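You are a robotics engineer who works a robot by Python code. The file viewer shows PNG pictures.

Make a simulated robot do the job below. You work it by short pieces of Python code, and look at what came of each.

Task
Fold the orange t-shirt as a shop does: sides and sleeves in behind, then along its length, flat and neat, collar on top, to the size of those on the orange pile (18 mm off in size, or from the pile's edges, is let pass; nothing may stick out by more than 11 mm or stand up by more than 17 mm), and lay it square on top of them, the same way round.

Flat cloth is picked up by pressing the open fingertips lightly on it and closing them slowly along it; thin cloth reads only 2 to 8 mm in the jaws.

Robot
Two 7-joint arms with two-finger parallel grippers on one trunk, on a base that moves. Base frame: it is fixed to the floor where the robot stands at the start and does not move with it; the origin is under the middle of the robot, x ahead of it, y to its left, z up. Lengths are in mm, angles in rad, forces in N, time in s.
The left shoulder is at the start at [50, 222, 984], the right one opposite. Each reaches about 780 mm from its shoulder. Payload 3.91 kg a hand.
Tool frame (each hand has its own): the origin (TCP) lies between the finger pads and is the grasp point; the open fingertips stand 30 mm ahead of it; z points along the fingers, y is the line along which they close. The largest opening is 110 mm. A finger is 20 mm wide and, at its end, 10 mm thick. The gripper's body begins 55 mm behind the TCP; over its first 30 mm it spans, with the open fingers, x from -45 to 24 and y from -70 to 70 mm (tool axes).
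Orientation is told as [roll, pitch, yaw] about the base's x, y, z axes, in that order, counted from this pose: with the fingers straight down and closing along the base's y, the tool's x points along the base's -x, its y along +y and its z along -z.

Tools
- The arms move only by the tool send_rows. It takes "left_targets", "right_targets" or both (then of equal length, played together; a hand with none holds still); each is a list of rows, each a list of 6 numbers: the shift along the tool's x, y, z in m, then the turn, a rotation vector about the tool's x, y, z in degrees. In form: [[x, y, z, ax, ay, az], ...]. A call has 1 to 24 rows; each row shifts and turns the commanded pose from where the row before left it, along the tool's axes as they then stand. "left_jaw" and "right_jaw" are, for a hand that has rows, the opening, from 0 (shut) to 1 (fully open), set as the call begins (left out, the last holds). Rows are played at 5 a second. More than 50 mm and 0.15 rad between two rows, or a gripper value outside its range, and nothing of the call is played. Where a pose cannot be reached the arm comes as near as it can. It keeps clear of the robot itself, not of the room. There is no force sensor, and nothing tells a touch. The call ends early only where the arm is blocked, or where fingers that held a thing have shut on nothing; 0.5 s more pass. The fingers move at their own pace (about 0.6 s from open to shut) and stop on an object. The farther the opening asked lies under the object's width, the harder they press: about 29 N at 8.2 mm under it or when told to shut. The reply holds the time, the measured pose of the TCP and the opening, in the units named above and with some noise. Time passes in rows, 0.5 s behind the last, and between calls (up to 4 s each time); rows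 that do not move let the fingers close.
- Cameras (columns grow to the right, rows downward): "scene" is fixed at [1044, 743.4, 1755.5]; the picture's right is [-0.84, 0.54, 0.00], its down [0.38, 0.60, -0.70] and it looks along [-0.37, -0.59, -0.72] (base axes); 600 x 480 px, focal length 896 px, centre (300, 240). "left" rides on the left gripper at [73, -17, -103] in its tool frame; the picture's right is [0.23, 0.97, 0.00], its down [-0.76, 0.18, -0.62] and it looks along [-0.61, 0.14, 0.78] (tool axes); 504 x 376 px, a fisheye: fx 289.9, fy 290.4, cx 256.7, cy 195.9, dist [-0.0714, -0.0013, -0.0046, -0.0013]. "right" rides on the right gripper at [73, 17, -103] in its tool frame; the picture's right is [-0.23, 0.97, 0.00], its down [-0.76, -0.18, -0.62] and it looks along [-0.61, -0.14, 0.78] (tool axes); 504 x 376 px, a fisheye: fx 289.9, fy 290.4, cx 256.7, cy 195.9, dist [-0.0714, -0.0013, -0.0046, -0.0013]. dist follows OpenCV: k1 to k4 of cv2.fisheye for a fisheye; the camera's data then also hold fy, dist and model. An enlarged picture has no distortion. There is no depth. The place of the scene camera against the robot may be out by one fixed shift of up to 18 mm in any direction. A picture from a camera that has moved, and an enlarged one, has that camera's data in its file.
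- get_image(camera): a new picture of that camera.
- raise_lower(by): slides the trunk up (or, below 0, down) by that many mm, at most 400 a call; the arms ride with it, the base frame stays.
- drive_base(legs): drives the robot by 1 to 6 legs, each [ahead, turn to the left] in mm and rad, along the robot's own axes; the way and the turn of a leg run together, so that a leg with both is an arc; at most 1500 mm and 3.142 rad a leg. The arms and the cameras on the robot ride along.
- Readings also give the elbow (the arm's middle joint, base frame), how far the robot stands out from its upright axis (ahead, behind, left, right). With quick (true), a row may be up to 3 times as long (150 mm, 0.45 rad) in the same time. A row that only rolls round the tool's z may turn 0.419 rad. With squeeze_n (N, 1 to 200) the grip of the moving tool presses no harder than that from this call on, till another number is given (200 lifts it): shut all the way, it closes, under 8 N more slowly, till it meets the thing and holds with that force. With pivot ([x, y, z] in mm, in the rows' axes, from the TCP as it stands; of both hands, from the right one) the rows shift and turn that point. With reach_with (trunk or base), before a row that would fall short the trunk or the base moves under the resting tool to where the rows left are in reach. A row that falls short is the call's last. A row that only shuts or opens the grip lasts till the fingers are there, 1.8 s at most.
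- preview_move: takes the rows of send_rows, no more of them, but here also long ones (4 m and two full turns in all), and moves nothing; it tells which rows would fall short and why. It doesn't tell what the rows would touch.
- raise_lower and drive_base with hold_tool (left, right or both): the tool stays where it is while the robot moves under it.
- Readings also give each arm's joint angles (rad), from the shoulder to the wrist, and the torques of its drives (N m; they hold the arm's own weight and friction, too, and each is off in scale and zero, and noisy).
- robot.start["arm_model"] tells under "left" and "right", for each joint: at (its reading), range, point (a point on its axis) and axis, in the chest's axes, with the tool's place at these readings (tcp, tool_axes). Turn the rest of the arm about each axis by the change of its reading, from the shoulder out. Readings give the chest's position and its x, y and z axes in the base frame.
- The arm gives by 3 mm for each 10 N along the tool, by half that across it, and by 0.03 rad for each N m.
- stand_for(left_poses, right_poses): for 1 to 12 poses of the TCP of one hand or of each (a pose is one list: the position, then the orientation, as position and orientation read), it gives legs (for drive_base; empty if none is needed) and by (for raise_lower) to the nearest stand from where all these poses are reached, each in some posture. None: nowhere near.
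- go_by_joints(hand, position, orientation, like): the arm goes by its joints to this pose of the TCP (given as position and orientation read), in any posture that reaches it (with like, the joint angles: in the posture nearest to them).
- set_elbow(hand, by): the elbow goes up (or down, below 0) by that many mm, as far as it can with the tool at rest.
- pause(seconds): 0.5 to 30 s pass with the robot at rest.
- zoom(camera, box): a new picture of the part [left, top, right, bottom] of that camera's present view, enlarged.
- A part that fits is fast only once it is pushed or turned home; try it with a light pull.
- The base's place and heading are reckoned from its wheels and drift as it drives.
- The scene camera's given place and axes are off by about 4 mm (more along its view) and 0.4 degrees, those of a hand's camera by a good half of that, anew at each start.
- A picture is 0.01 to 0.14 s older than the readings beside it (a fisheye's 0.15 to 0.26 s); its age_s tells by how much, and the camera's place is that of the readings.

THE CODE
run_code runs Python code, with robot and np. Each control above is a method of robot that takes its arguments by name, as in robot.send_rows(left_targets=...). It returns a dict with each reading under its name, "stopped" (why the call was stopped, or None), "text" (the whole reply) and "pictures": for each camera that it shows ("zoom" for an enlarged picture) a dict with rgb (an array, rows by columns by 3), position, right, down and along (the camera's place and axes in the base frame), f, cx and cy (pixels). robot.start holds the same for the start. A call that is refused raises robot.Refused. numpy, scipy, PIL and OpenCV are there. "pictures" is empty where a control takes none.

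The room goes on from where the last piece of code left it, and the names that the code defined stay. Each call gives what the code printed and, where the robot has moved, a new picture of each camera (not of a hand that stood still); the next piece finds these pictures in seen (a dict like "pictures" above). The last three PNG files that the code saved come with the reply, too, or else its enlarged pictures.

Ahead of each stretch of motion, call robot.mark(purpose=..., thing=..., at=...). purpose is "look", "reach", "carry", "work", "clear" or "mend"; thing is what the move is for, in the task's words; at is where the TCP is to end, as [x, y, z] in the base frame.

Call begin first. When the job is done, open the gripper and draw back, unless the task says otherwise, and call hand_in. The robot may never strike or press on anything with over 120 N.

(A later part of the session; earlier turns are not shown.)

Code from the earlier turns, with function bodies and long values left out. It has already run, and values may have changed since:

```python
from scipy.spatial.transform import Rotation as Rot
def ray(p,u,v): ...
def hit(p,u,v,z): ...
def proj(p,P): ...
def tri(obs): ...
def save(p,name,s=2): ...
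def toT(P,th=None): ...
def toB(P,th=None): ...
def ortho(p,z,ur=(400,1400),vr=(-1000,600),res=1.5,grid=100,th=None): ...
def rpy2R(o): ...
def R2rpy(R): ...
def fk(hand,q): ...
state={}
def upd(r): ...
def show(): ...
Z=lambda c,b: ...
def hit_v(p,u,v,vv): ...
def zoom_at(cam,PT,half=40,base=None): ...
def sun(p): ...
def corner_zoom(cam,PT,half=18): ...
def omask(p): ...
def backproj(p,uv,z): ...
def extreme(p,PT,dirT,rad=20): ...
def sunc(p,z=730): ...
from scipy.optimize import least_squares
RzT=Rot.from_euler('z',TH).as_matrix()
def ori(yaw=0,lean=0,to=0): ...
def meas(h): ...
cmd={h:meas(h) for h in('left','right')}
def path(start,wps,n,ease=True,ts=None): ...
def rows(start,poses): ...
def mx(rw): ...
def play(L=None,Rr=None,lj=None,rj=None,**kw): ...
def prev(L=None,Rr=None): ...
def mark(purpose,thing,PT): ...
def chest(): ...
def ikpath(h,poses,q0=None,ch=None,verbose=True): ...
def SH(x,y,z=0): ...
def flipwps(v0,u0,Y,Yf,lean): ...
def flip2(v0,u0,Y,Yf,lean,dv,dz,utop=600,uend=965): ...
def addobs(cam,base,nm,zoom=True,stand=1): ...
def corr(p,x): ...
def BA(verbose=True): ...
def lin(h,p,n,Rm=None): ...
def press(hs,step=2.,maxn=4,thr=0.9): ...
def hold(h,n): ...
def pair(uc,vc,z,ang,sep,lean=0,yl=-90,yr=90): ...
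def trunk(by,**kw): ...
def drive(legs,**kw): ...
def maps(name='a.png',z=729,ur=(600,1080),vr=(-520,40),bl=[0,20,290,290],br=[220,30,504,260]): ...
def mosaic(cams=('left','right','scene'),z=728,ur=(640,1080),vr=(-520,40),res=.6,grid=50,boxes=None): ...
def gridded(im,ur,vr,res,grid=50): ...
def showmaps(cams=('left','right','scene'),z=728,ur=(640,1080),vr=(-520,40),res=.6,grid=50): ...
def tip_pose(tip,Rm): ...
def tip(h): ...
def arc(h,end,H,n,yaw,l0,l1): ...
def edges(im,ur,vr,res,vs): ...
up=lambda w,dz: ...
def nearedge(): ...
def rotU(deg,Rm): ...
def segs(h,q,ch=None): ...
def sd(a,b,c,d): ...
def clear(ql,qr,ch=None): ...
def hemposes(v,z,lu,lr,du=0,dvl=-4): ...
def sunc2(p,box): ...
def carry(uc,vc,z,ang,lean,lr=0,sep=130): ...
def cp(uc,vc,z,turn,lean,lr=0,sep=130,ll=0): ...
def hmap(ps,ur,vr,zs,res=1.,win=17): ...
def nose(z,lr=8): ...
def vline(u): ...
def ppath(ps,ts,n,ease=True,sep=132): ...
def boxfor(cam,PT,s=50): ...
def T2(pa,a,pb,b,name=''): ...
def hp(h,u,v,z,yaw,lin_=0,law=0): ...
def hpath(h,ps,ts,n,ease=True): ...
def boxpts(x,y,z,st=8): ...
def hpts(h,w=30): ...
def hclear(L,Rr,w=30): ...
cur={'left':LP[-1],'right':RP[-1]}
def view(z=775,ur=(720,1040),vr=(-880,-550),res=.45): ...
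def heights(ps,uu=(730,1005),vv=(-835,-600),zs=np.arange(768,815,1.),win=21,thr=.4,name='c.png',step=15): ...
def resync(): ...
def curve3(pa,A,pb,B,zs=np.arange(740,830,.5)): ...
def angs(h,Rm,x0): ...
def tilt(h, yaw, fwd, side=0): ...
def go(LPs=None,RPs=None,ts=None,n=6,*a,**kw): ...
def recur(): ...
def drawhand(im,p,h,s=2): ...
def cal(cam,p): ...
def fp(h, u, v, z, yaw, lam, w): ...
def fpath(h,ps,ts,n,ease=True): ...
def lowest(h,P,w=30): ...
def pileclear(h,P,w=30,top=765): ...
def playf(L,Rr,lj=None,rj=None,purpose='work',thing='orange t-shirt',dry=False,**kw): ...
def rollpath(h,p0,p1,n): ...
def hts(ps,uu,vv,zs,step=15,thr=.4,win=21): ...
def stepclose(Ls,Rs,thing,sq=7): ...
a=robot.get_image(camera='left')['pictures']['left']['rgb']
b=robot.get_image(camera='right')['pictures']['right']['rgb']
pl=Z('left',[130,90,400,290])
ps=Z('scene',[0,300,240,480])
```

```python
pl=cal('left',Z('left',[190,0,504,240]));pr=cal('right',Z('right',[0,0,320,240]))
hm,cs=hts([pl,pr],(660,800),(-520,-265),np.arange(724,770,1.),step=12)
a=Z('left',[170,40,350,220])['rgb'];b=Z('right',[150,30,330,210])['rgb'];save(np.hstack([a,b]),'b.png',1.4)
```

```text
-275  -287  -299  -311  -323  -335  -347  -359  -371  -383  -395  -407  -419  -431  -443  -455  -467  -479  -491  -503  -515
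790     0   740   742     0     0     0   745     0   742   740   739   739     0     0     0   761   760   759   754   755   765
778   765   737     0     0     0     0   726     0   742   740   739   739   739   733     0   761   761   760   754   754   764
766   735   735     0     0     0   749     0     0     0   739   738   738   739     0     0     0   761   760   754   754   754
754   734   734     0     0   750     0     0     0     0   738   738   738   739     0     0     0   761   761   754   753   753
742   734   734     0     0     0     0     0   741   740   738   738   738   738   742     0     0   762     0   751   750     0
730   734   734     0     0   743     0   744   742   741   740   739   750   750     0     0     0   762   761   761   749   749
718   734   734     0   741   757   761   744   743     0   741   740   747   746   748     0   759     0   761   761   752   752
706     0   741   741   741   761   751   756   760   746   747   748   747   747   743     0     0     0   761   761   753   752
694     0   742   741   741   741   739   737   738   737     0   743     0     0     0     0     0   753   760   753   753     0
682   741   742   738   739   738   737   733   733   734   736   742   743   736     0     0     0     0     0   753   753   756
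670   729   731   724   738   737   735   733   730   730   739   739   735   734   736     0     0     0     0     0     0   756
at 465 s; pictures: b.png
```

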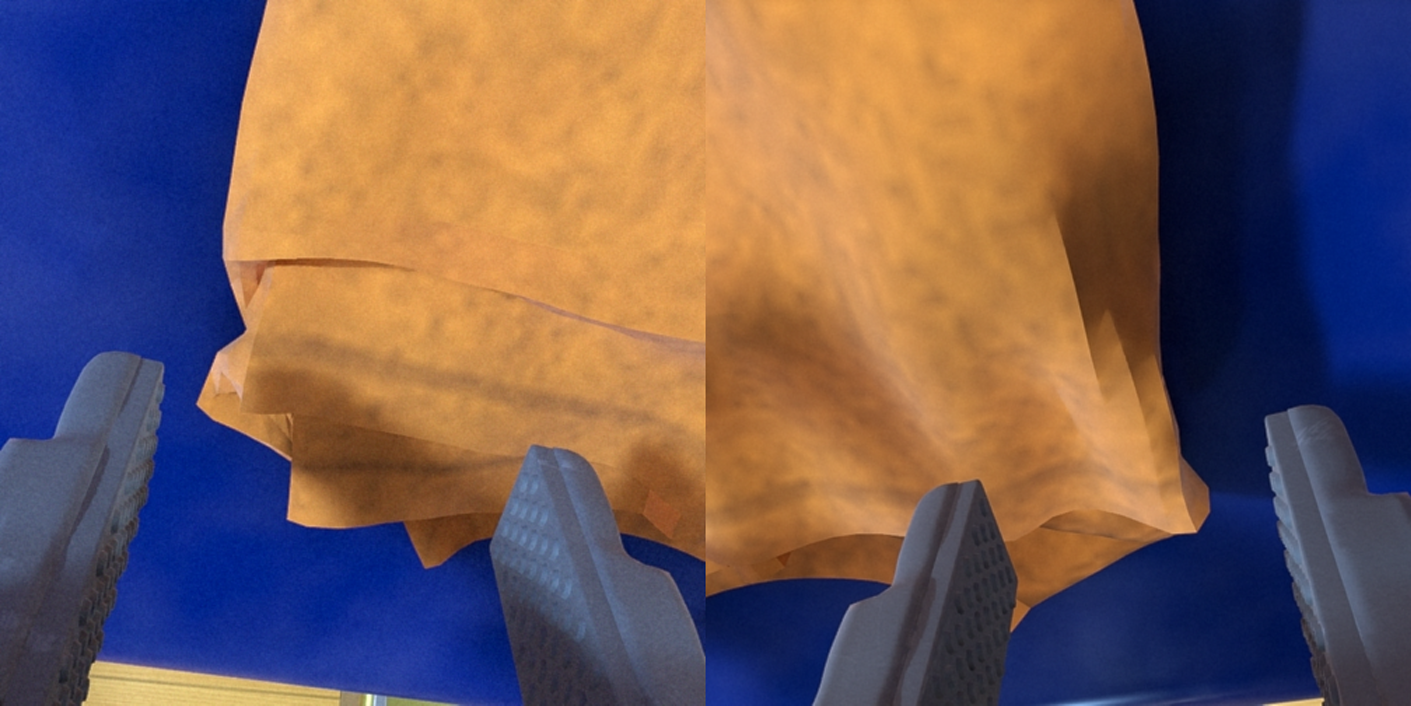

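```python
def inner(h,u,vi,zi,w,yaw,lean,law=0):
    # pose with the inner pad's tip at (vi,zi); closing along v
    s=1 if h=='left' else -1;a=np.radians(lean)
    return [u,vi+s*w/2*np.cos(a),zi-w/2*np.sin(a),yaw,lean,law]
PL=inner('left',690,-306,737.5,42,-180,10);PR=inner('right',690,-478,739,42,180,8);print(PL,PR)
r=go([[689,-289,760,-180,9,0],PL],[[689,-498,762,180,7,0],PR],n=7,lj=42,rj=42,thing='hem corners of the orange t-shirt')
a=Z('left',[150,40,390,280])['rgb'];b=Z('right',[120,40,360,280])['rgb'];save(np.hstack([a,b]),'b.png',1.4)
```

```text
[690, np.float64(-285.3190371867436), np.float64(733.8533882689944), -180, 10, 0] [690, np.float64(-498.795629443573), np.float64(736.0773648798386), 180, 8, 0]
left max step (np.float64(9.5), np.float64(0.024)) right max step (np.float64(9.2), np.float64(0.012)) hand clearance 77
every row is in reach
left T [ 689.7 -279.5  763. ] err [-0.3  0.6 -0.4] ang 0.21 w 42.2 tq [6.84, 5.3, 4.81, 0.32, 0.14, 0.06, 0.08]
right T [ 688.5 -502.6  764.8] err [-1.5  0.4 -1. ] ang 0.4 w 42.6 tq [9.55, -0.28, 7.93, 0.61, -0.12, 0.18, -0.06]
at 467 s; pictures: scene, right, left, b.png
```

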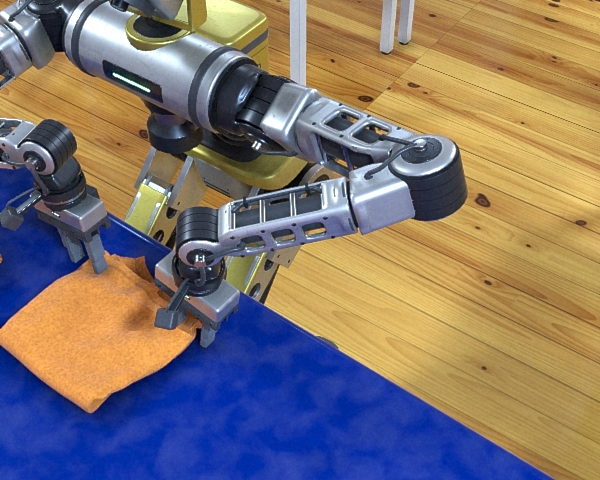

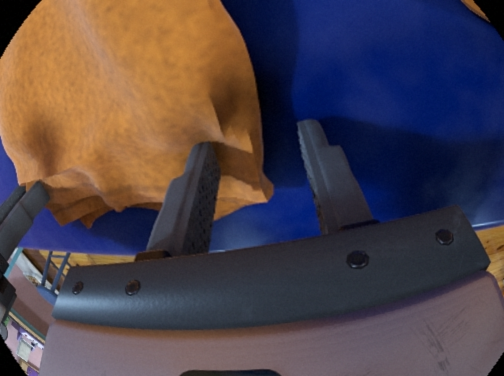

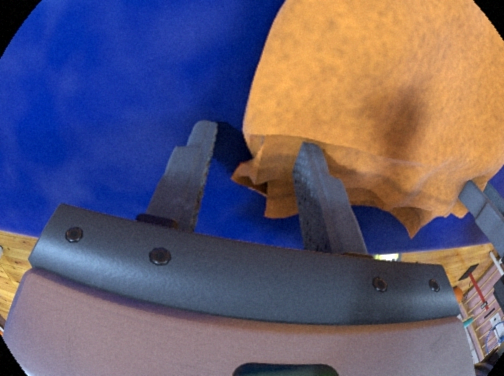

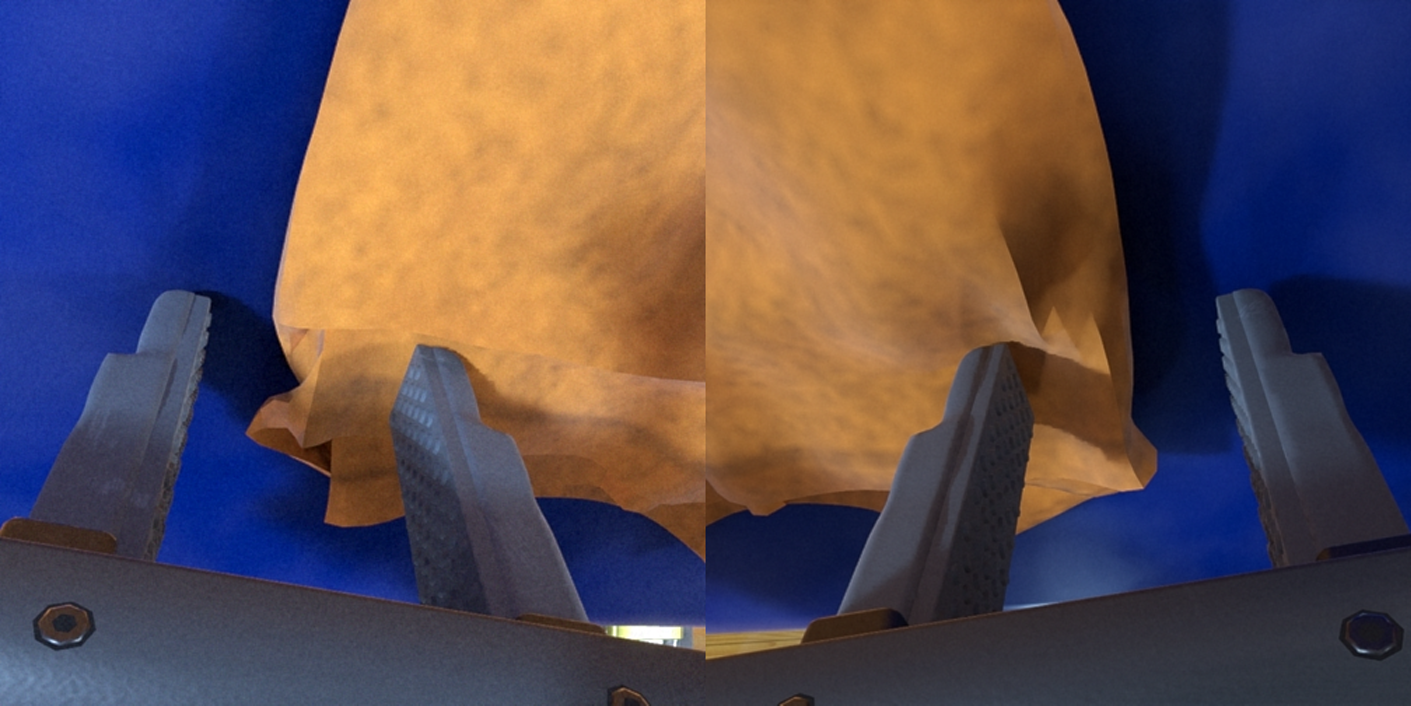

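```python
Ls=[(w,inner('left',690,-306,737.5,max(w,5),-180,10)) for w in(29,16,0)]
Rs=[(w,inner('right',690,-478,739,max(w,5),180,8)) for w in(29,16,0)]
r=stepclose(Ls,Rs,'hem corners of the orange t-shirt')
a=Z('left',[150,40,390,280])['rgb'];b=Z('right',[120,40,360,280])['rgb'];save(np.hstack([a,b]),'b.png',1.4)
```

```text
left T [ 689.7 -285.5  764.5] err [-0.3  1.  -0. ] ang 0.24 w 33.3 tq [6.69, 5.08, 4.89, -0.07, 0.07, 0.15, 0.02]
right T [ 688.7 -495.4  765.7] err [-1.3  1.1 -1. ] ang 0.31 w 30.4 tq [9.68, -1.08, 7.85, 0.31, -0.04, 0.08, -0.02]
left T [ 689.6 -292.7  765.2] err [-0.4  0.2 -0.5] ang 0.34 w 18.2 tq [6.57, 5.61, 4.91, -0.36, 0.13, 0.11, 0.02]
right T [ 688.7 -489.6  766.6] err [-1.3  0.5 -1. ] ang 0.15 w 18.5 tq [9.22, -0.57, 8.17, 0.61, -0.08, 0.28, -0.05]
left T [ 690.2 -297.8  766.5] err [ 0.2  0.5 -0.1] ang 0.29 w 5.3 tq [6.43, 4.93, 5.02, -0.97, 0.23, 0.16, -0.03]
right T [ 688.7 -484.6  767.5] err [-1.3  0.1 -0.9] ang 0.06 w 4.0 tq [9.33, -1.19, 7.73, 0.11, -0.22, 0.25, -0.06]
at 469 s; pictures: scene, right, left, b.png
```

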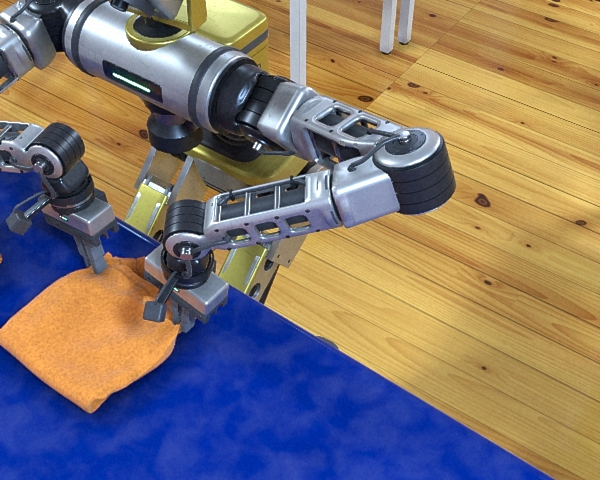

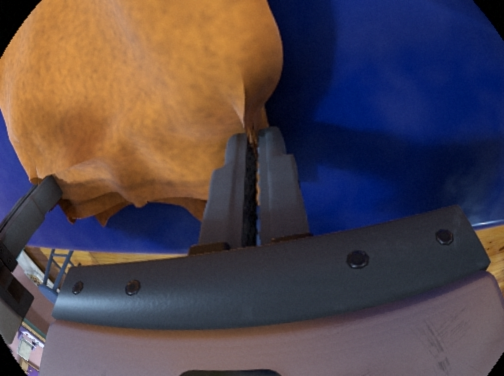

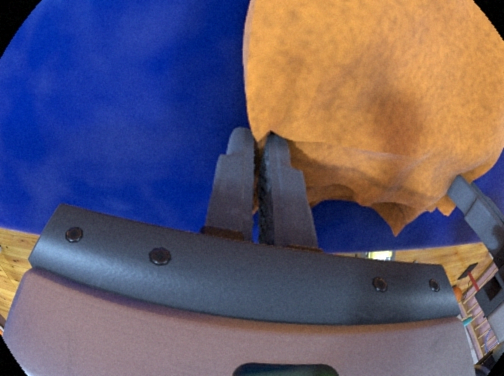

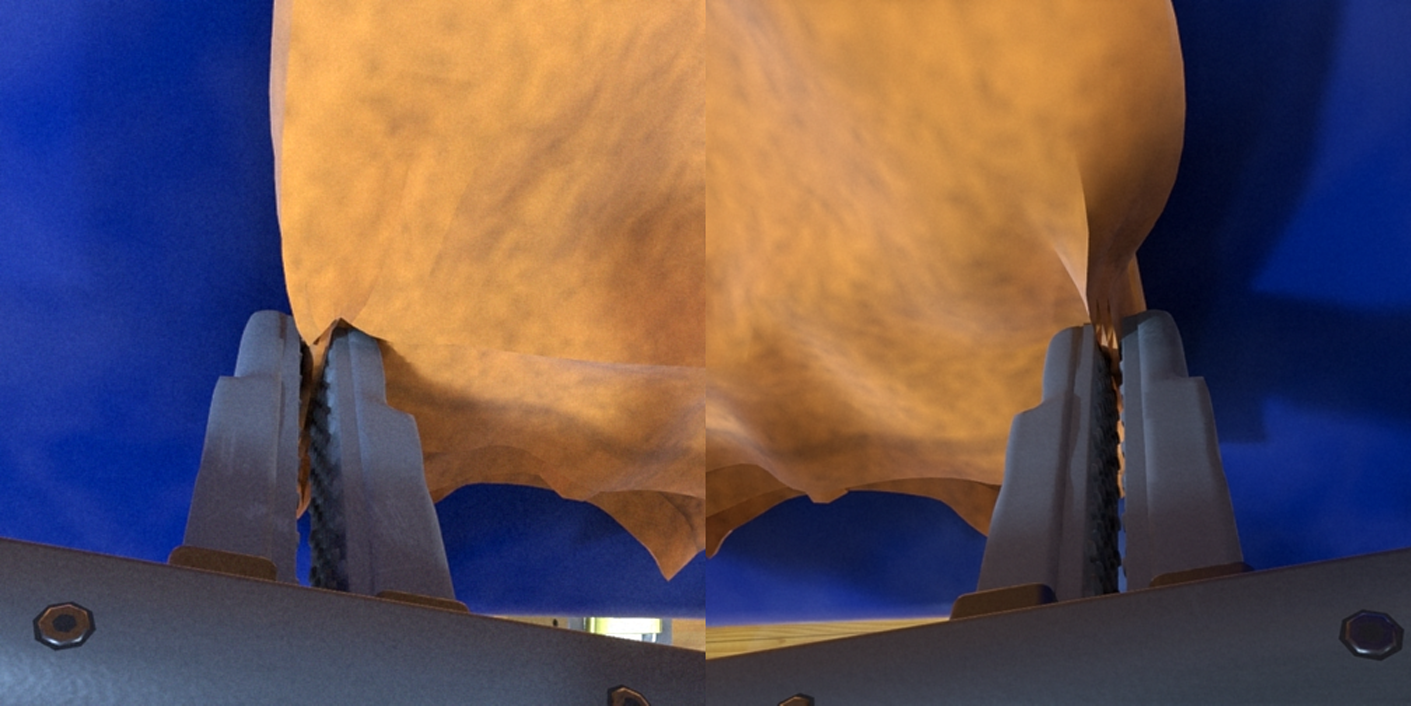

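```python
cl,cr=cur['left'],cur['right']
UL=[[cl[0],cl[1],cl[2],-180,10,0],[704,-304,762,-176,19,6],[736,-304,796,-158,30,12],[786,-304,842,-125,41,15],[838,-304,878,-100,51,16],[886,-304,890,-90,54,17],[937,-304,868,-80,49,16],[992,-304,822,-52,34,16],[1042,-304,772,-18,15,17],[1070,-304,745,-3,8,18]]
UR=[[cr[0],cr[1],cr[2],180,8,0],[704,-481,763,176,17,9],[736,-482,797,158,28,18],[786,-482,843,125,38,25],[838,-482,879,100,47,28],[886,-482,891,90,50,28],[937,-482,869,80,45,28],[992,-482,823,52,32,28],[1042,-482,774,18,15,29],[1070,-482,747,3,8,31]]
L=fpath('left',UL[:4],[0,1,2.3,4.3],17);R_=fpath('right',UR[:4],[0,1,2.3,4.3],17)
r=playf(L,R_,purpose='mend',thing='hem half of the orange t-shirt')
```

```text
left max step (np.float64(12.0), np.float64(0.109)) lowest 809 right max step (np.float64(12.1), np.float64(0.113)) lowest 810 hand clearance 70
every row is in reach
left T [ 790.7 -279.9  859.2] err [ 0.2  0.3 -0.5] ang 0.28 w 5.0 tq [8.96, 5.38, 6.37, -1.07, 0.83, -0.07, 0.05]
right T [ 792.1 -506.3  857.4] err [-1.2  0.6 -0.6] ang 0.19 w 3.6 tq [10.58, -0.06, 7.95, 1.34, 0.73, 0.67, -0.07]
at 473 s; pictures: scene, right, left
```

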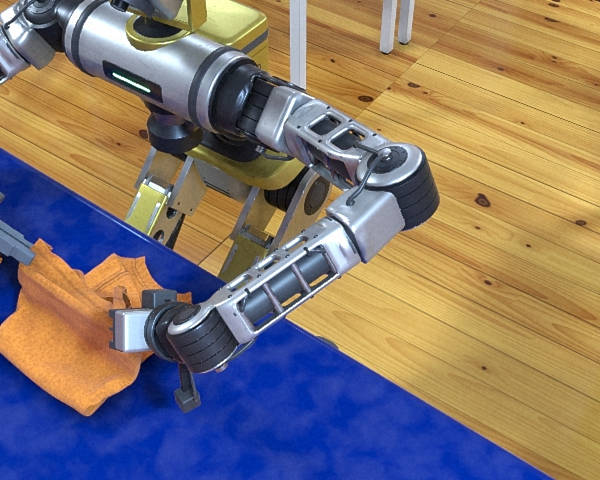

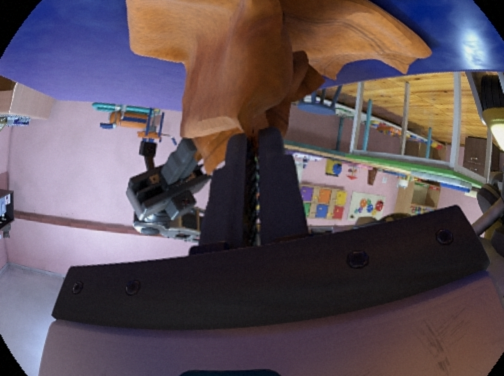

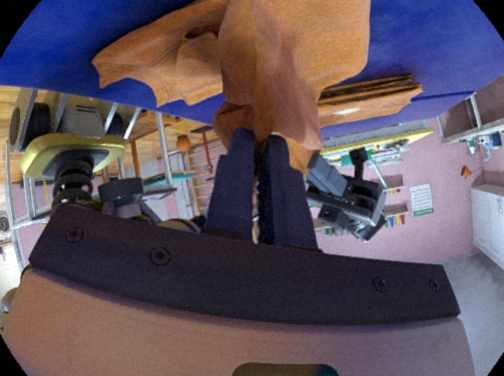

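```python
a=Z('left',[70,0,330,200])['rgb'];b=Z('right',[190,0,450,200])['rgb'];save(np.hstack([a,b]),'b.png',1.4)
save(Z('scene',[0,220,240,420])['rgb'],'c.png',1.4)
```

```text
at 473 s; pictures: b.png, c.png
```

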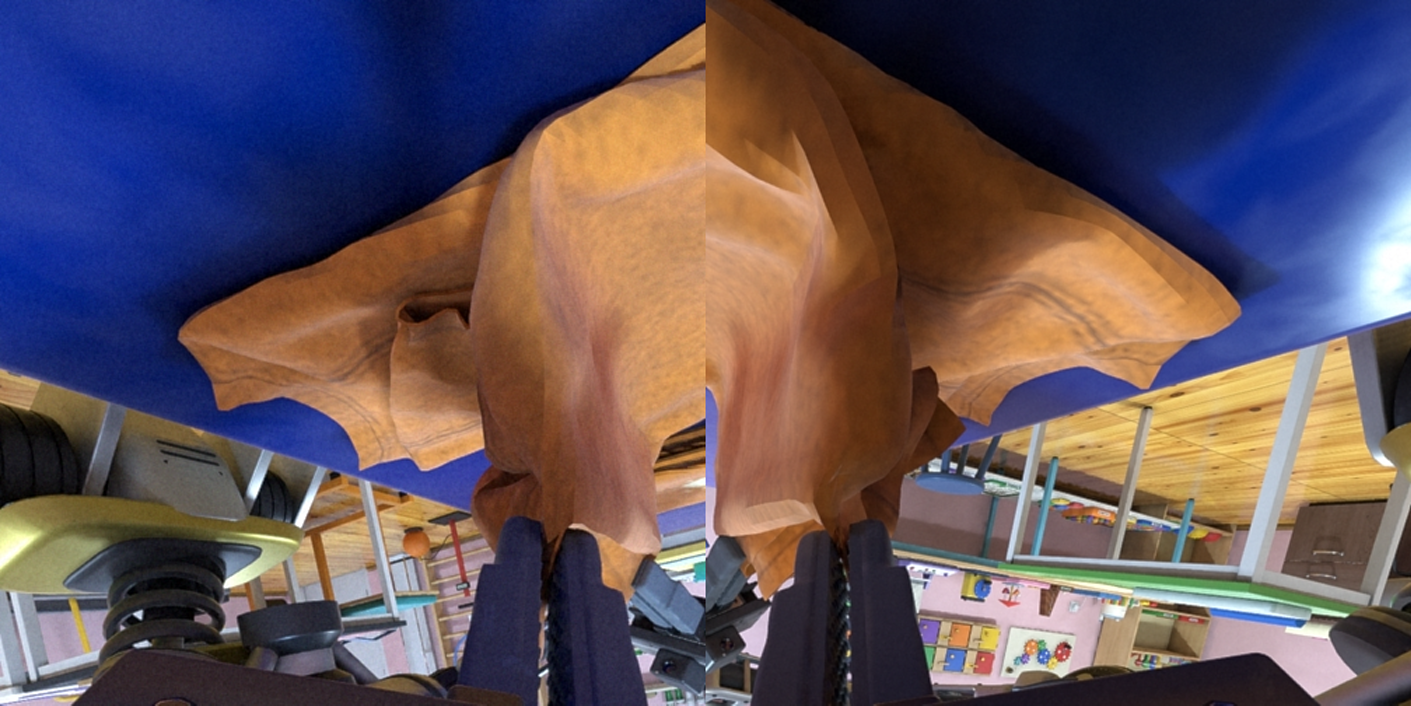

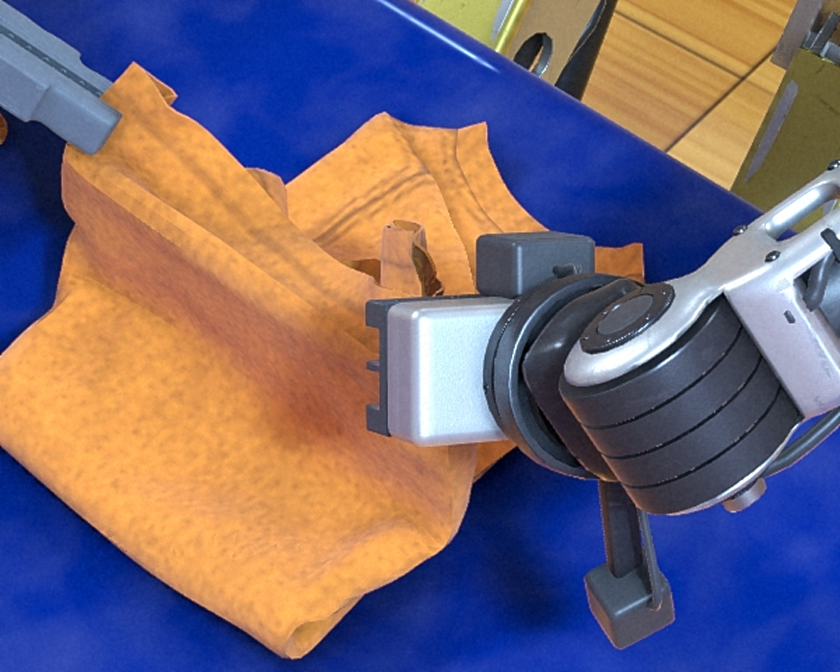

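```python
ts=[0,1.5,2.3,3.1,4.7,6.6,7.7]
L=fpath('left',UL[3:],ts,24);R_=fpath('right',UR[3:],ts,24)
r=playf(L,R_,purpose='mend',thing='hem half of the orange t-shirt')
recur();print(cur)
ms=showmaps(('left','right','scene'),733,(600,1160),(-600,-200),.65,50);save(np.hstack([gridded(m,(600,1160),(-600,-200),.65,50) for m in ms]),'c.png',1)
```

```text
left max step (np.float64(27.3), np.float64(0.151)) lowest 807 right max step (np.float64(27.0), np.float64(0.146)) lowest 794 hand clearance 65
left hand would fall short: row 6, 7, 8, 23, 24 (row 6: joint 1, 5 at its end (1 is at the shoulder); short by 16.0 mm and 0.087 rad; another posture of the arm reaches the last pose; with reach_with the robot looks for a place from which the rows are in reach)
{'left': [786.0, -304.0, 842.0, -135.36816459765888, 52.53376580044528, -14.125543796681642], 'right': [786.0, -482.0, 843.0, 144.29592736696688, 56.17885799172855, -25.817526940169586]}
at 473 s; pictures: scene, m_right.png, m_scene.png, c.png
```

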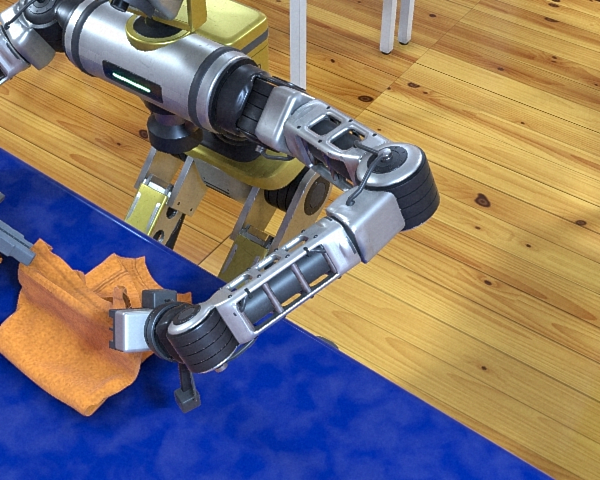

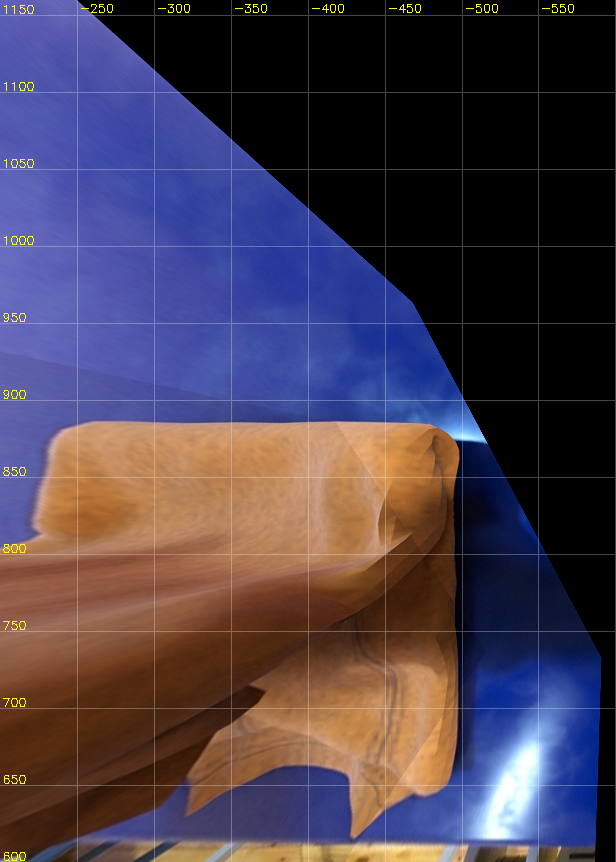

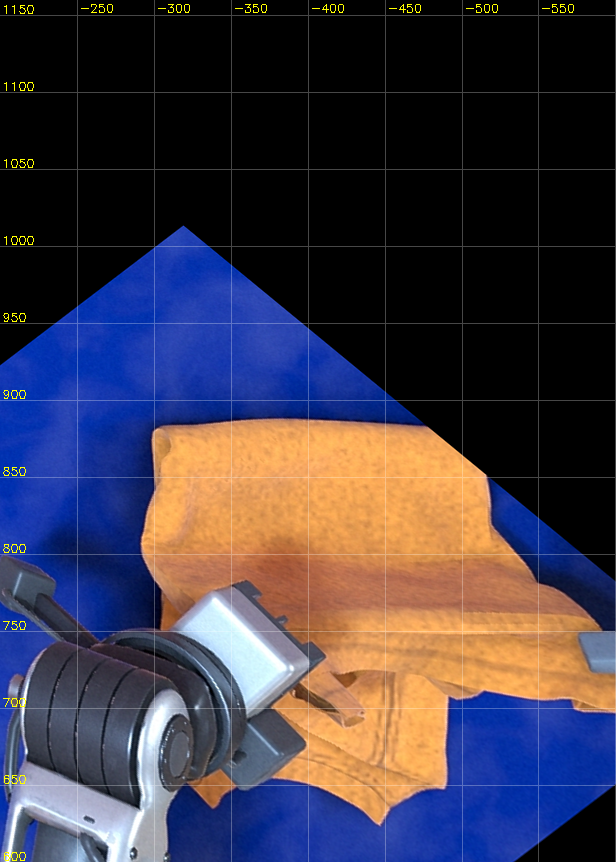

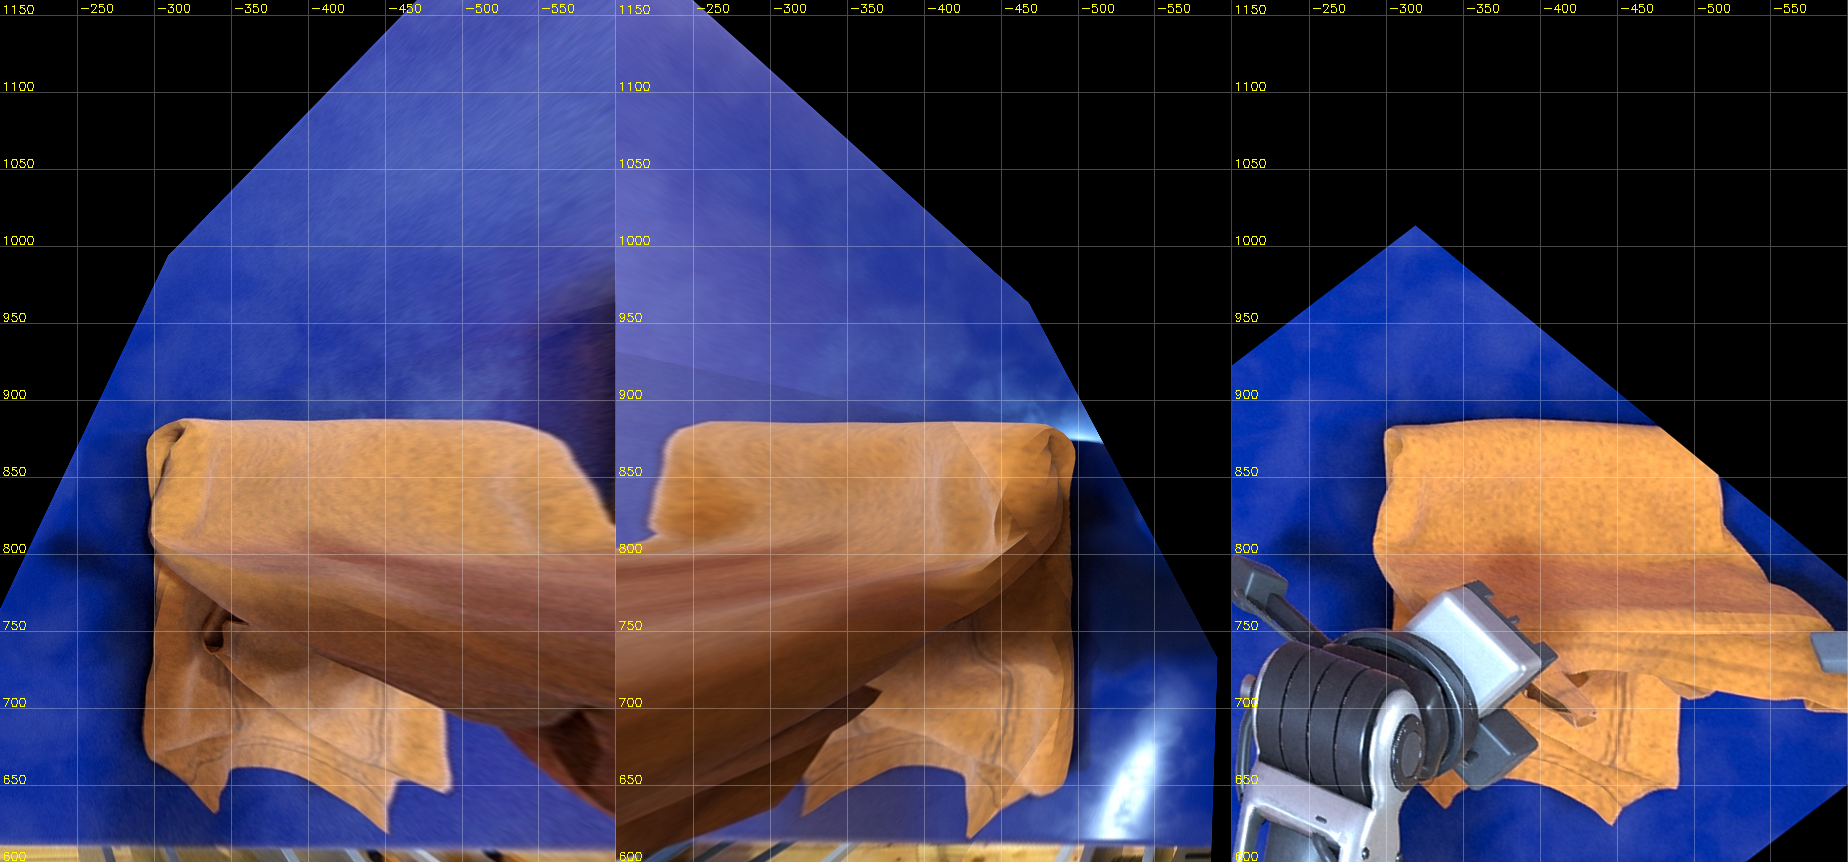

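```python
mark('mend','hem half of the orange t-shirt',cmd['left'][0])
r=upd(robot.set_elbow(hand='left',by=-150));print(r['stopped'],state['left_joint angles'],state['left_elbow'],meas('left')[0]-cmd['left'][0],state['left_width'])
ts=[0,1.5,2.3,3.1,4.75,6.8,7.8]
L=fpath('left',UL[3:],ts,24);R_=fpath('right',UR[3:],ts,24)
r=playf(L,R_,purpose='mend',thing='hem half of the orange t-shirt',dry=True)
```

```text
None [-1.087, 1.922, 1.016, 1.66, 2.672, -1.367, -2.047] [526.0, 145.0, 999.0] [ 0.23464131  0.27250318 -0.59702969] 5.0
left max step (np.float64(27.0), np.float64(0.148)) lowest 807 right max step (np.float64(26.6), np.float64(0.143)) lowest 794 hand clearance 65
left hand would fall short: row 6, 7, 8, 24 (row 6: joint 1, 5 at its end (1 is at the shoulder); short by 17.0 mm and 0.087 rad; another posture of the arm reaches the last pose; with reach_with the robot looks for a place from which the rows are in reach)
at 474 s; pictures: scene
```

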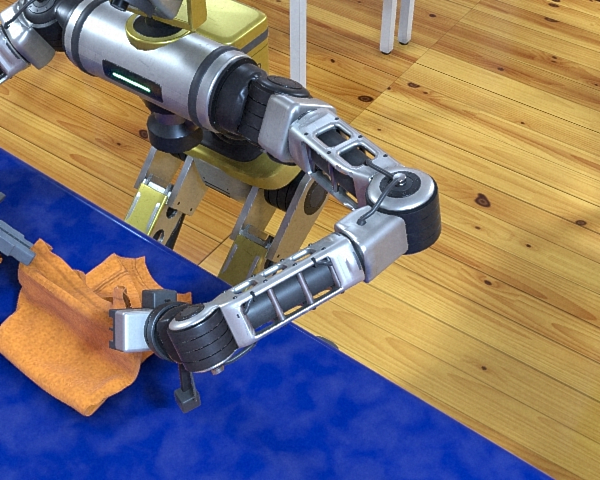

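```python
o=ikpath('left',L[::2]+[L[-1]])
import io,contextlib
def ptxt(L=None,R_=None):
    with contextlib.redirect_stdout(io.StringIO()): r=prev(L,R_)
    return r['text'][:150]
for lamf in(1,.85,.7,1.15):
  for dw in(-10,0,10):
    U=[list(x) for x in UL[3:]]
    for k in range(1,len(U)):
        U[k][4]*=lamf; 
        if k<5:U[k][5]+=dw
    U[-1][5]=23;U[-2][5]=20
    Lx=fpath('left',U,ts,24);print(lamf,dw,mx(rows(cmd['left'],Lx)),ptxt(Lx))
```

```text
left [ 794. -280.  864.] e 0.0 [-0.99  1.94  0.88  1.65  2.75 -1.34 -2.04] elbow [ 544.  -49. 1011.]
left [ 806. -278.  874.] e 0.0 [-1.01  1.95  0.89  1.59  2.84 -1.34 -1.96] elbow [ 548.  -50. 1010.]
left [ 827. -277.  885.] e 5.6 [-1.14  1.95  1.06  1.53  2.85 -1.34 -1.79] elbow [554. -50. 998.]
left [ 861. -276.  896.] e 26.3 [-1.14  1.99  1.09  1.47  2.85 -1.3  -1.6 ] elbow [ 564.  -55. 1003.]
left [ 910. -276.  894.] e 39.7 [-1.14  2.11  1.07  1.34  2.85 -1.25 -1.44] elbow [ 591.  -72. 1015.]
left [ 951. -278.  872.] e 37.0 [-1.14  2.24  0.97  1.21  2.85 -1.19 -1.29] elbow [ 620.  -95. 1026.]
left [ 976. -281.  852.] e 25.8 [-1.14  2.35  0.88  1.13  2.85 -1.12 -1.07] elbow [ 642. -117. 1034.]
left [ 996. -284.  834.] e 15.3 [-1.14  2.47  0.78  1.05  2.85 -1.06 -0.85] elbow [ 663. -143. 1041.]
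left [1013. -289.  819.] e 10.4 [-1.14  2.56  0.71  1.02  2.81 -0.97 -0.61] elbow [ 676. -163. 1046.]
left [1028. -293.  804.] e 21.3 [-1.14  2.56  0.76  1.11  2.54 -0.86 -0.25] elbow [ 676. -164. 1047.]
left [1043. -296.  790.] e 35.6 [-1.14  2.56  0.78  1.18  2.33 -0.78  0.05] elbow [ 676. -164. 1047.]
left [1056. -299.  778.] e 49.4 [-1.14  2.56  0.77  1.23  2.18 -0.73  0.27] elbow [ 676. -164. 1047.]
left [1061. -300.  773.] e 55.3 [-1.14  2.56  0.77  1.24  2.13 -0.71  0.35] elbow [ 676. -164. 1047.]
1 -10 (np.float64(27.5), np.float64(0.148)) left hand would fall short: row 8, 9, 21, 22, 23, 24 (row 8: joint 1, 5 at its end (1 is at the shoulder); short by 5.0 mm and 0.017 rad; another post
1 0 (np.float64(27.0), np.float64(0.148)) left hand would fall short: row 6, 7, 8 (row 6: joint 1, 5 at its end (1 is at the shoulder); short by 17.0 mm and 0.087 rad; another posture of the a
1 10 (np.float64(26.5), np.float64(0.148)) left hand would fall short: row 3, 4, 5, 6, 7, 8 (row 3: joint 1, 5 at its end (1 is at the shoulder); short by 3.0 mm and 0.035 rad; another posture 
0.85 -10 (np.float64(27.7), np.float64(0.143)) left hand would fall short: row 13, 14, 15, 22, 23, 24 (row 13: joint 1, 2, 5 at its end (1 is at the shoulder); short by 4.0 mm and 0.017 rad; anothe
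0.85 0 (np.float64(27.1), np.float64(0.143)) left hand would fall short: row 8, 9, 22, 23, 24 (row 8: joint 1, 5 at its end (1 is at the shoulder); short by 19.0 mm and 0.07 rad; another posture 
0.85 10 (np.float64(26.7), np.float64(0.143)) left hand would fall short: row 5, 6, 7, 8 (row 5: joint 1, 5 at its end (1 is at the shoulder); short by 15.0 mm and 0.105 rad; another posture of th
0.7 -10 (np.float64(27.8), np.float64(0.139)) left hand would fall short: row 14, 15, 22, 23, 24 (row 14: joint 1, 2 at its end (1 is at the shoulder); short by 17.0 mm and 0.14 rad; another postu
0.7 0 (np.float64(27.3), np.float64(0.139)) left hand would fall short: row 17, 19, 20, 21, 22, 23, 24 (row 17: joint 1, 2 at its end (1 is at the shoulder); short by 13.0 mm and 0.122 rad; anot
0.7 10 (np.float64(26.8), np.float64(0.139)) left hand would fall short: row 7, 8, 9, 23, 24 (row 7: joint 1, 5 at its end (1 is at the shoulder); short by 11.0 mm and 0.052 rad; another posture 
1.15 -10 (np.float64(27.3), np.float64(0.153)) left hand would fall short: row 7, 8, 9, 10, 11, 12, 13, 14, 15, 16, 17, 18, 19, 20, 21, 22, 23, 24 (row 7: joint 1, 5 at its end (1 is at the shoulde
1.15 0 (np.float64(26.8), np.float64(0.153)) left hand would fall short: row 4, 5, 6, 7, 8, 9, 10, 11, 12, 13, 14, 15, 16, 17, 18, 19, 20, 21, 22, 23, 24 (row 4: joint 1, 5 at its end (1 is at th
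1.15 10 (np.float64(26.4), np.float64(0.153)) left hand would fall short: row 3, 4, 5, 6, 7, 8, 9, 10, 11, 12, 13, 14, 15, 16, 17, 18, 19, 20, 21, 22, 23, 24 (row 3: joint 1, 5 at its end (1 is at
at 474 s; pictures: scene
```

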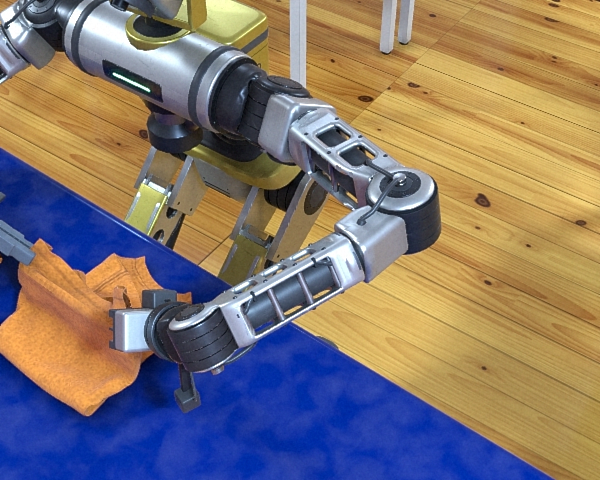

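```python
print([k for k in state])
c,C=chest();q0=np.array(state['left_joint angles'])
def tipfk(q):
    a,b,_=fk('left',q);p=C@a+c;Rm=C@b;return p+30*Rm[:,2],Rm
t0,R0_=tipfk(q0);print(t0,cmd['left'][0]+30*cmd['left'][1][:,2])
def f(x):
    q=x.copy();t,Rm=tipfk(q);return np.r_[t-t0,300*(q[1]-np.pi/2),8*Rot.from_matrix(R0_.T@Rm).as_rotvec(),.3*(q-q0),30*(q[0]-q0[0])]
s=least_squares(f,q0);q1=s.x;print(np.round(q1,3),np.round(tipfk(q1)[0]-t0,1),np.degrees(Rot.from_matrix(tipfk(q1)[1]@R0_.T).as_rotvec()))
print([np.round(tipfk(q0+(q1-q0)*a)[0]-t0,1) for a in np.linspace(0,1,5)])
q2=q1.copy();q2[0]+=2.2;q2[2]-=2.2
print(np.round(q2,3),[np.round(tipfk(q1+(q2-q1)*a)[0]-t0,1) for a in np.linspace(0,1,5)])
```

```text
['stopped', 'clock', 'left_position', 'left_orientation', 'left_width', 'left_joint angles', 'left_joint torques', 'left_elbow', 'right_position', 'right_orientation', 'right_width', 'right_joint angles', 'right_joint torques', 'right_elbow', 'trunk travel left (down, up)', 'robot x, y, heading', 'stands out', 'chest position', 'chest axes', 'arm_model', "left joints allow a turn about the tool's z of", "right joints allow a turn about the tool's z of", 'stopped in leg 1', 'stopped in row 4 (right hand)', 'left hand out of reach, approached as far as the arm can']
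[ 785.89405587 -303.78808754  841.46551066] [ 786. -304.  842.]
[-1.087  1.571  1.08   2.014  2.476 -0.943 -1.92 ] [-0.1  0.1  0. ] [ -5.01950235 -14.10042068  20.25961982]
[array([0., 0., 0.]), array([-0.2,  0.4, -4.8]), array([-0.1,  0.4, -6.6]), array([ 0. ,  0.2, -5. ]), array([-0.1,  0.1,  0. ])]
[ 1.113  1.571 -1.12   2.014  2.476 -0.943 -1.92 ] [array([-0.1,  0.1,  0. ]), array([-0.1,  0.1,  0. ]), array([-0.1,  0.2,  0. ]), array([-0.2,  0.3,  0. ]), array([-0.2,  0.3,  0. ])]
at 474 s; pictures: none, as the robot has not moved
```

```python
R0b=np.diag([-1.,1,-1])
def R2rpy(RT): return [float(x) for x in Rot.from_matrix(RzT@RT@R0b.T).as_euler('xyz')]
print(R2rpy(meas('left')[1]),state['left_orientation'])
def byj(h,q):
    c,C=chest();a,b,_=fk(h,q);p=C@a+c;Rm=C@b
    mark('mend','hem half of the orange t-shirt',p)
    r=upd(robot.go_by_joints(hand=h,position=[float(x) for x in toB(p)],orientation=R2rpy(Rm),like=[float(x) for x in q]))
    cmd[h]=(p,Rm);print(r['stopped'],state[h+'_joint angles'],np.round(meas(h)[0]-p,1),state[h+'_width']);return r
assert np.allclose(rpy2R(R2rpy(meas('left')[1])),rpy2R(state['left_orientation']),atol=1e-3)
r=byj('left',q1)
```

```text
[0.5720000000000001, -0.7939999999999998, -2.1399999999999997] [0.572, -0.794, -2.14]
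None [-1.004, 1.571, 0.993, 2.012, 2.477, -0.941, -1.923] [ 0.2  0.2 -0.3] 5.0
at 476 s; pictures: scene, left
```

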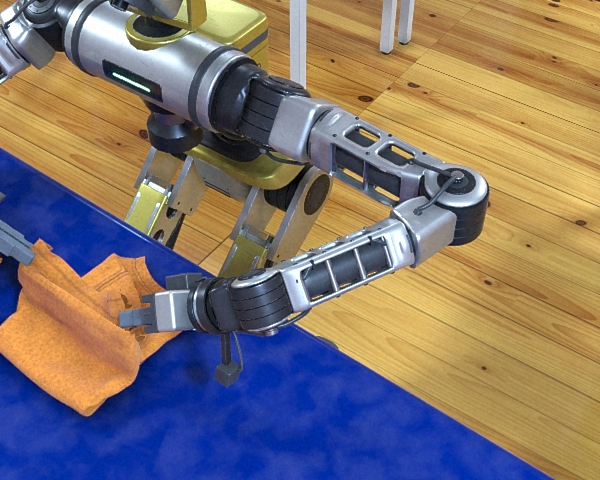

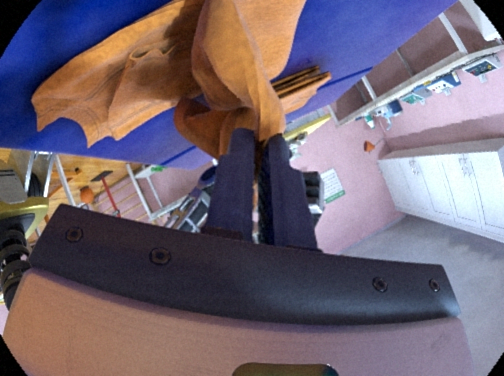

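```python
c,C=chest();qa=np.array(state['left_joint angles']);t0,R0_=tipfk(qa)
qg=qa.copy();qg[0]=1.55;qg[2]=qa[2]-(1.55-qa[0]);qg[1]=1.50
def f(x):
    t,Rm=tipfk(x);return np.r_[t-t0,300*(x[1]-1.50),8*Rot.from_matrix(R0_.T@Rm).as_rotvec(),.3*(x-qg),30*(x[0]-1.55)]
q2=least_squares(f,qg).x;dev=[np.round(tipfk(qa+(q2-qa)*a)[0]-t0,1) for a in np.linspace(0,1,7)];print(np.round(q2,3),dev)
if max(np.linalg.norm(d) for d in dev)<16: r=byj('left',q2)
```

```text
[ 1.55   1.5   -1.537  1.929  2.483 -1.07  -1.913] [array([0., 0., 0.]), array([-0.3,  5.2, -0.3]), array([-0.5,  6.7, -0.6]), array([-0.4,  5.1, -0.9]), array([-0.2,  1.8, -0.9]), array([-0. , -0.8, -0.6]), array([ 0., -0.,  0.])]
None [-0.998, 1.653, 0.974, 1.932, 2.539, -1.033, -1.967] [ 0.2 -0.4  0.2] 5.0
at 481 s; pictures: scene, left
```

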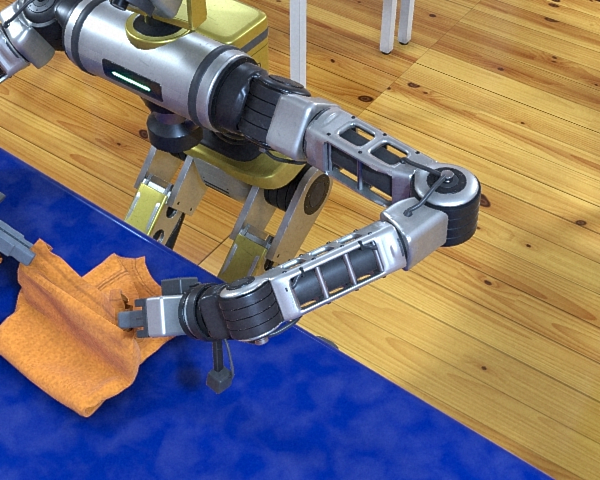

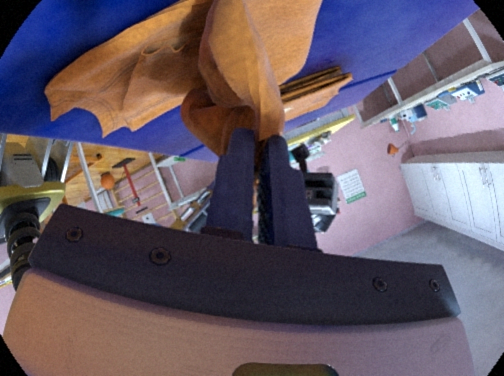

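```python
print(r['text'])
print(robot.start['text'][:200] if 'text' in robot.start else '')
recur();print(cur)
print(robot.go_by_joints.__doc__)
```

```text
clock: 480.8
left_position: [829.3, 8.9, 856.4]
left_orientation: [0.812, -0.693, -2.03]
left_width: 5.0
left_joint angles: [-0.998, 1.653, 0.974, 1.932, 2.539, -1.033, -1.967]
left_joint torques: [6.56, 4.21, 6.68, 0.52, 0.65, 0.27, 0.0]
left_elbow: [454.0, 139.0, 968.0]
right_position: [918.2, -201.0, 857.2]
right_orientation: [-0.613, -0.911, 2.93]
right_width: 3.6
right_joint angles: [1.077, 0.503, -0.935, 1.789, 1.888, -1.206, -1.154]
right_joint torques: [10.89, 0.27, 7.71, 1.46, 0.78, 0.74, -0.05]
right_elbow: [963.0, -593.0, 838.0]
trunk travel left (down, up): [-196.0, 287.0]
robot x, y, heading: [560.6, -376.1, 0.382]
stands out: [490.0, 290.0, 580.0, 420.0]
chest position: [561.9, -375.0, 955.2]
chest axes: [[0.9288, 0.3706, 0.0], [-0.3706, 0.9288, 0.0], [0.0, 0.0, 1.0]]
clock: 0.0
left_position: [439.6, 270.5, 971.6]
left_orientation: [0.0, 0.0, 0.0]
left_width: 109.9
left_joint angles: [2.32, 0.864, -2.023, 1.628, 2.04, -1.691, 0.684]
left_joint torques: [10.83, -3.
{'left': [786.198350885887, -303.11597021905095, 840.2080384376445, -108.99782844970821, 55.87736746627513, 18.352641426534316], 'right': [786.0, -482.0, 843.0, 144.29592736696688, 56.17885799172855, -25.817526940169586]}
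None
at 481 s; pictures: none, as the robot has not moved
```

```python
c,C=chest();qa=np.array(state['left_joint angles']);t0,R0_=tipfk(qa)
def sol(q1_,q2_,dz=0):
    qg=qa.copy();qg[0]=q1_;qg[2]=qa[2]-(q1_-qa[0]);qg[1]=q2_
    def f(x):
        t,Rm=tipfk(x);return np.r_[t-t0-[0,0,dz],300*(x[1]-q2_),8*Rot.from_matrix(R0_.T@Rm).as_rotvec(),.3*(x-qg),100*(x[0]-q1_)]
    q=least_squares(f,qg).x;dev=[np.round(tipfk(qa+(q-qa)*a)[0]-t0) for a in np.linspace(0,1,7)]
    print(np.round(q,2),'turn',np.round(np.degrees(Rot.from_matrix(tipfk(q)[1]@R0_.T).as_rotvec())),'elbow',np.round(C@fk('left',q)[2][3]+c),dev[2],dev[3],dev[4]);return q
for a_,b_ in[(-.6,1.35),(-.3,1.35),(0,1.35),(.3,1.35),(0,1.2)]: q=sol(a_,b_)
```

```text
[-0.6   1.35  0.62  2.15  2.27 -0.81 -1.81] turn [ -5. -10.  13.] elbow [417. -30. 902.] [-1.  9. -4.] [-1. 10. -4.] [-1.  9. -4.]
[-0.3   1.35  0.37  2.08  2.26 -0.95 -1.79] turn [-4. -7.  9.] elbow [435. -31. 894.] [-2. 15. -2.] [-3. 17. -2.] [-2. 16. -3.]
[ 0.    1.35  0.12  2.02  2.26 -1.07 -1.77] turn [-2. -4.  5.] elbow [454. -32. 892.] [-3. 22. -0.] [-4. 25. -1.] [-4. 22. -1.]
[ 0.3   1.35 -0.16  1.95  2.27 -1.18 -1.76] turn [-1. -1.  1.] elbow [473. -32. 896.] [-4. 27.  1.] [-5. 31.  0.] [-5. 27. -1.]
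[ 0.    1.2   0.2   2.03  2.14 -1.16 -1.69] turn [-4. -5.  6.] elbow [454. -44. 851.] [-7. 31. -0.] [-8. 35. -2.] [-7. 31. -3.]
at 481 s; pictures: none, as the robot has not moved
```

```python
t0=t0+[0,-8,2]
q=sol(-.55,1.33)
r=byj('left',q)
```

```text
[-0.55  1.33  0.57  2.18  2.23 -0.78 -1.78] turn [ -6. -10.  14.] elbow [417. -32. 895.] [-1. 16. -6.] [-1. 16. -7.] [-1. 14. -6.]
None [-0.482, 1.3, 0.527, 2.178, 2.199, -0.812, -1.749] [-0.2  0.3 -0.3] 5.0
at 483 s; pictures: scene, left
```

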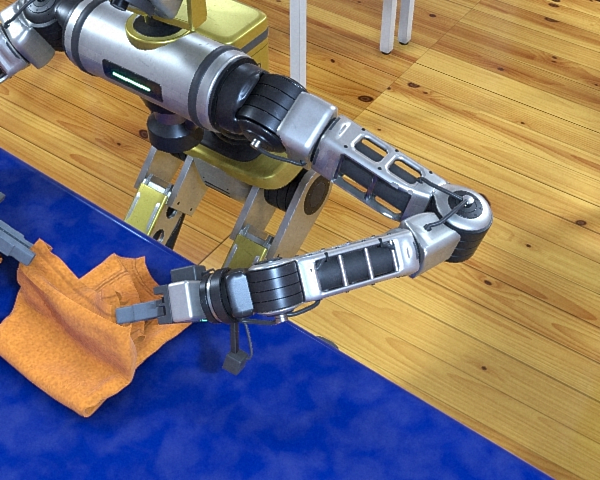

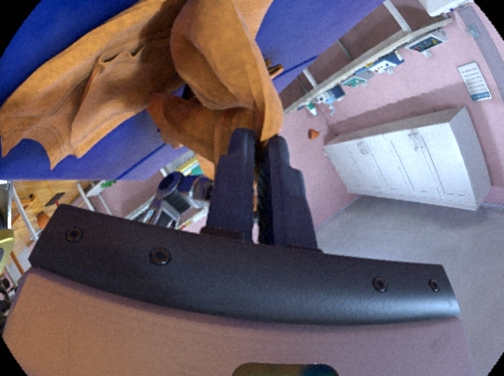

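```python
recur()
def fpar(h,guess):
    t=cmd[h][0]+30*cmd[h][1][:,2]
    s=least_squares(lambda x:Rot.from_matrix(fp(h,0,0,0,*x)[1].T@cmd[h][1]).as_rotvec(),guess);return [float(x) for x in np.r_[t,s.x]]
pl0=fpar('left',[-110,45,-15]);print(np.round(pl0,1))
UL2=[pl0,[838,-307,878,-100,50,-8],[886,-304,890,-90,53,6],[937,-304,868,-80,49,14],[992,-304,822,-52,34,16],[1042,-304,772,-18,15,17],[1070,-304,745,-3,8,19]]
ts=[0,1.6,2.6,3.5,5.1,7.1,8.1]
L=fpath('left',UL2,ts,32);R_=fpath('right',UR[3:],ts,32)
r=playf(L[:16],R_[:16],purpose='mend',thing='hem half of the orange t-shirt',dry=True)
L24=fpath('left',UL2,ts,24);R24=fpath('right',UR[3:],ts,24);print(ptxt(L24,R24),mx(rows(cmd['left'],L24)),mx(rows(cmd['right'],R24)))
```

```text
[ 786.6 -311.4  842.5 -135.    96.   -41.4]
left max step (np.float64(20.5), np.float64(0.113)) lowest 816 right max step (np.float64(19.4), np.float64(0.104)) lowest 808 hand clearance 153
every row is in reach
every row is in reach (np.float64(27.6), np.float64(0.158)) (np.float64(26.1), np.float64(0.154))
at 484 s; pictures: scene
```

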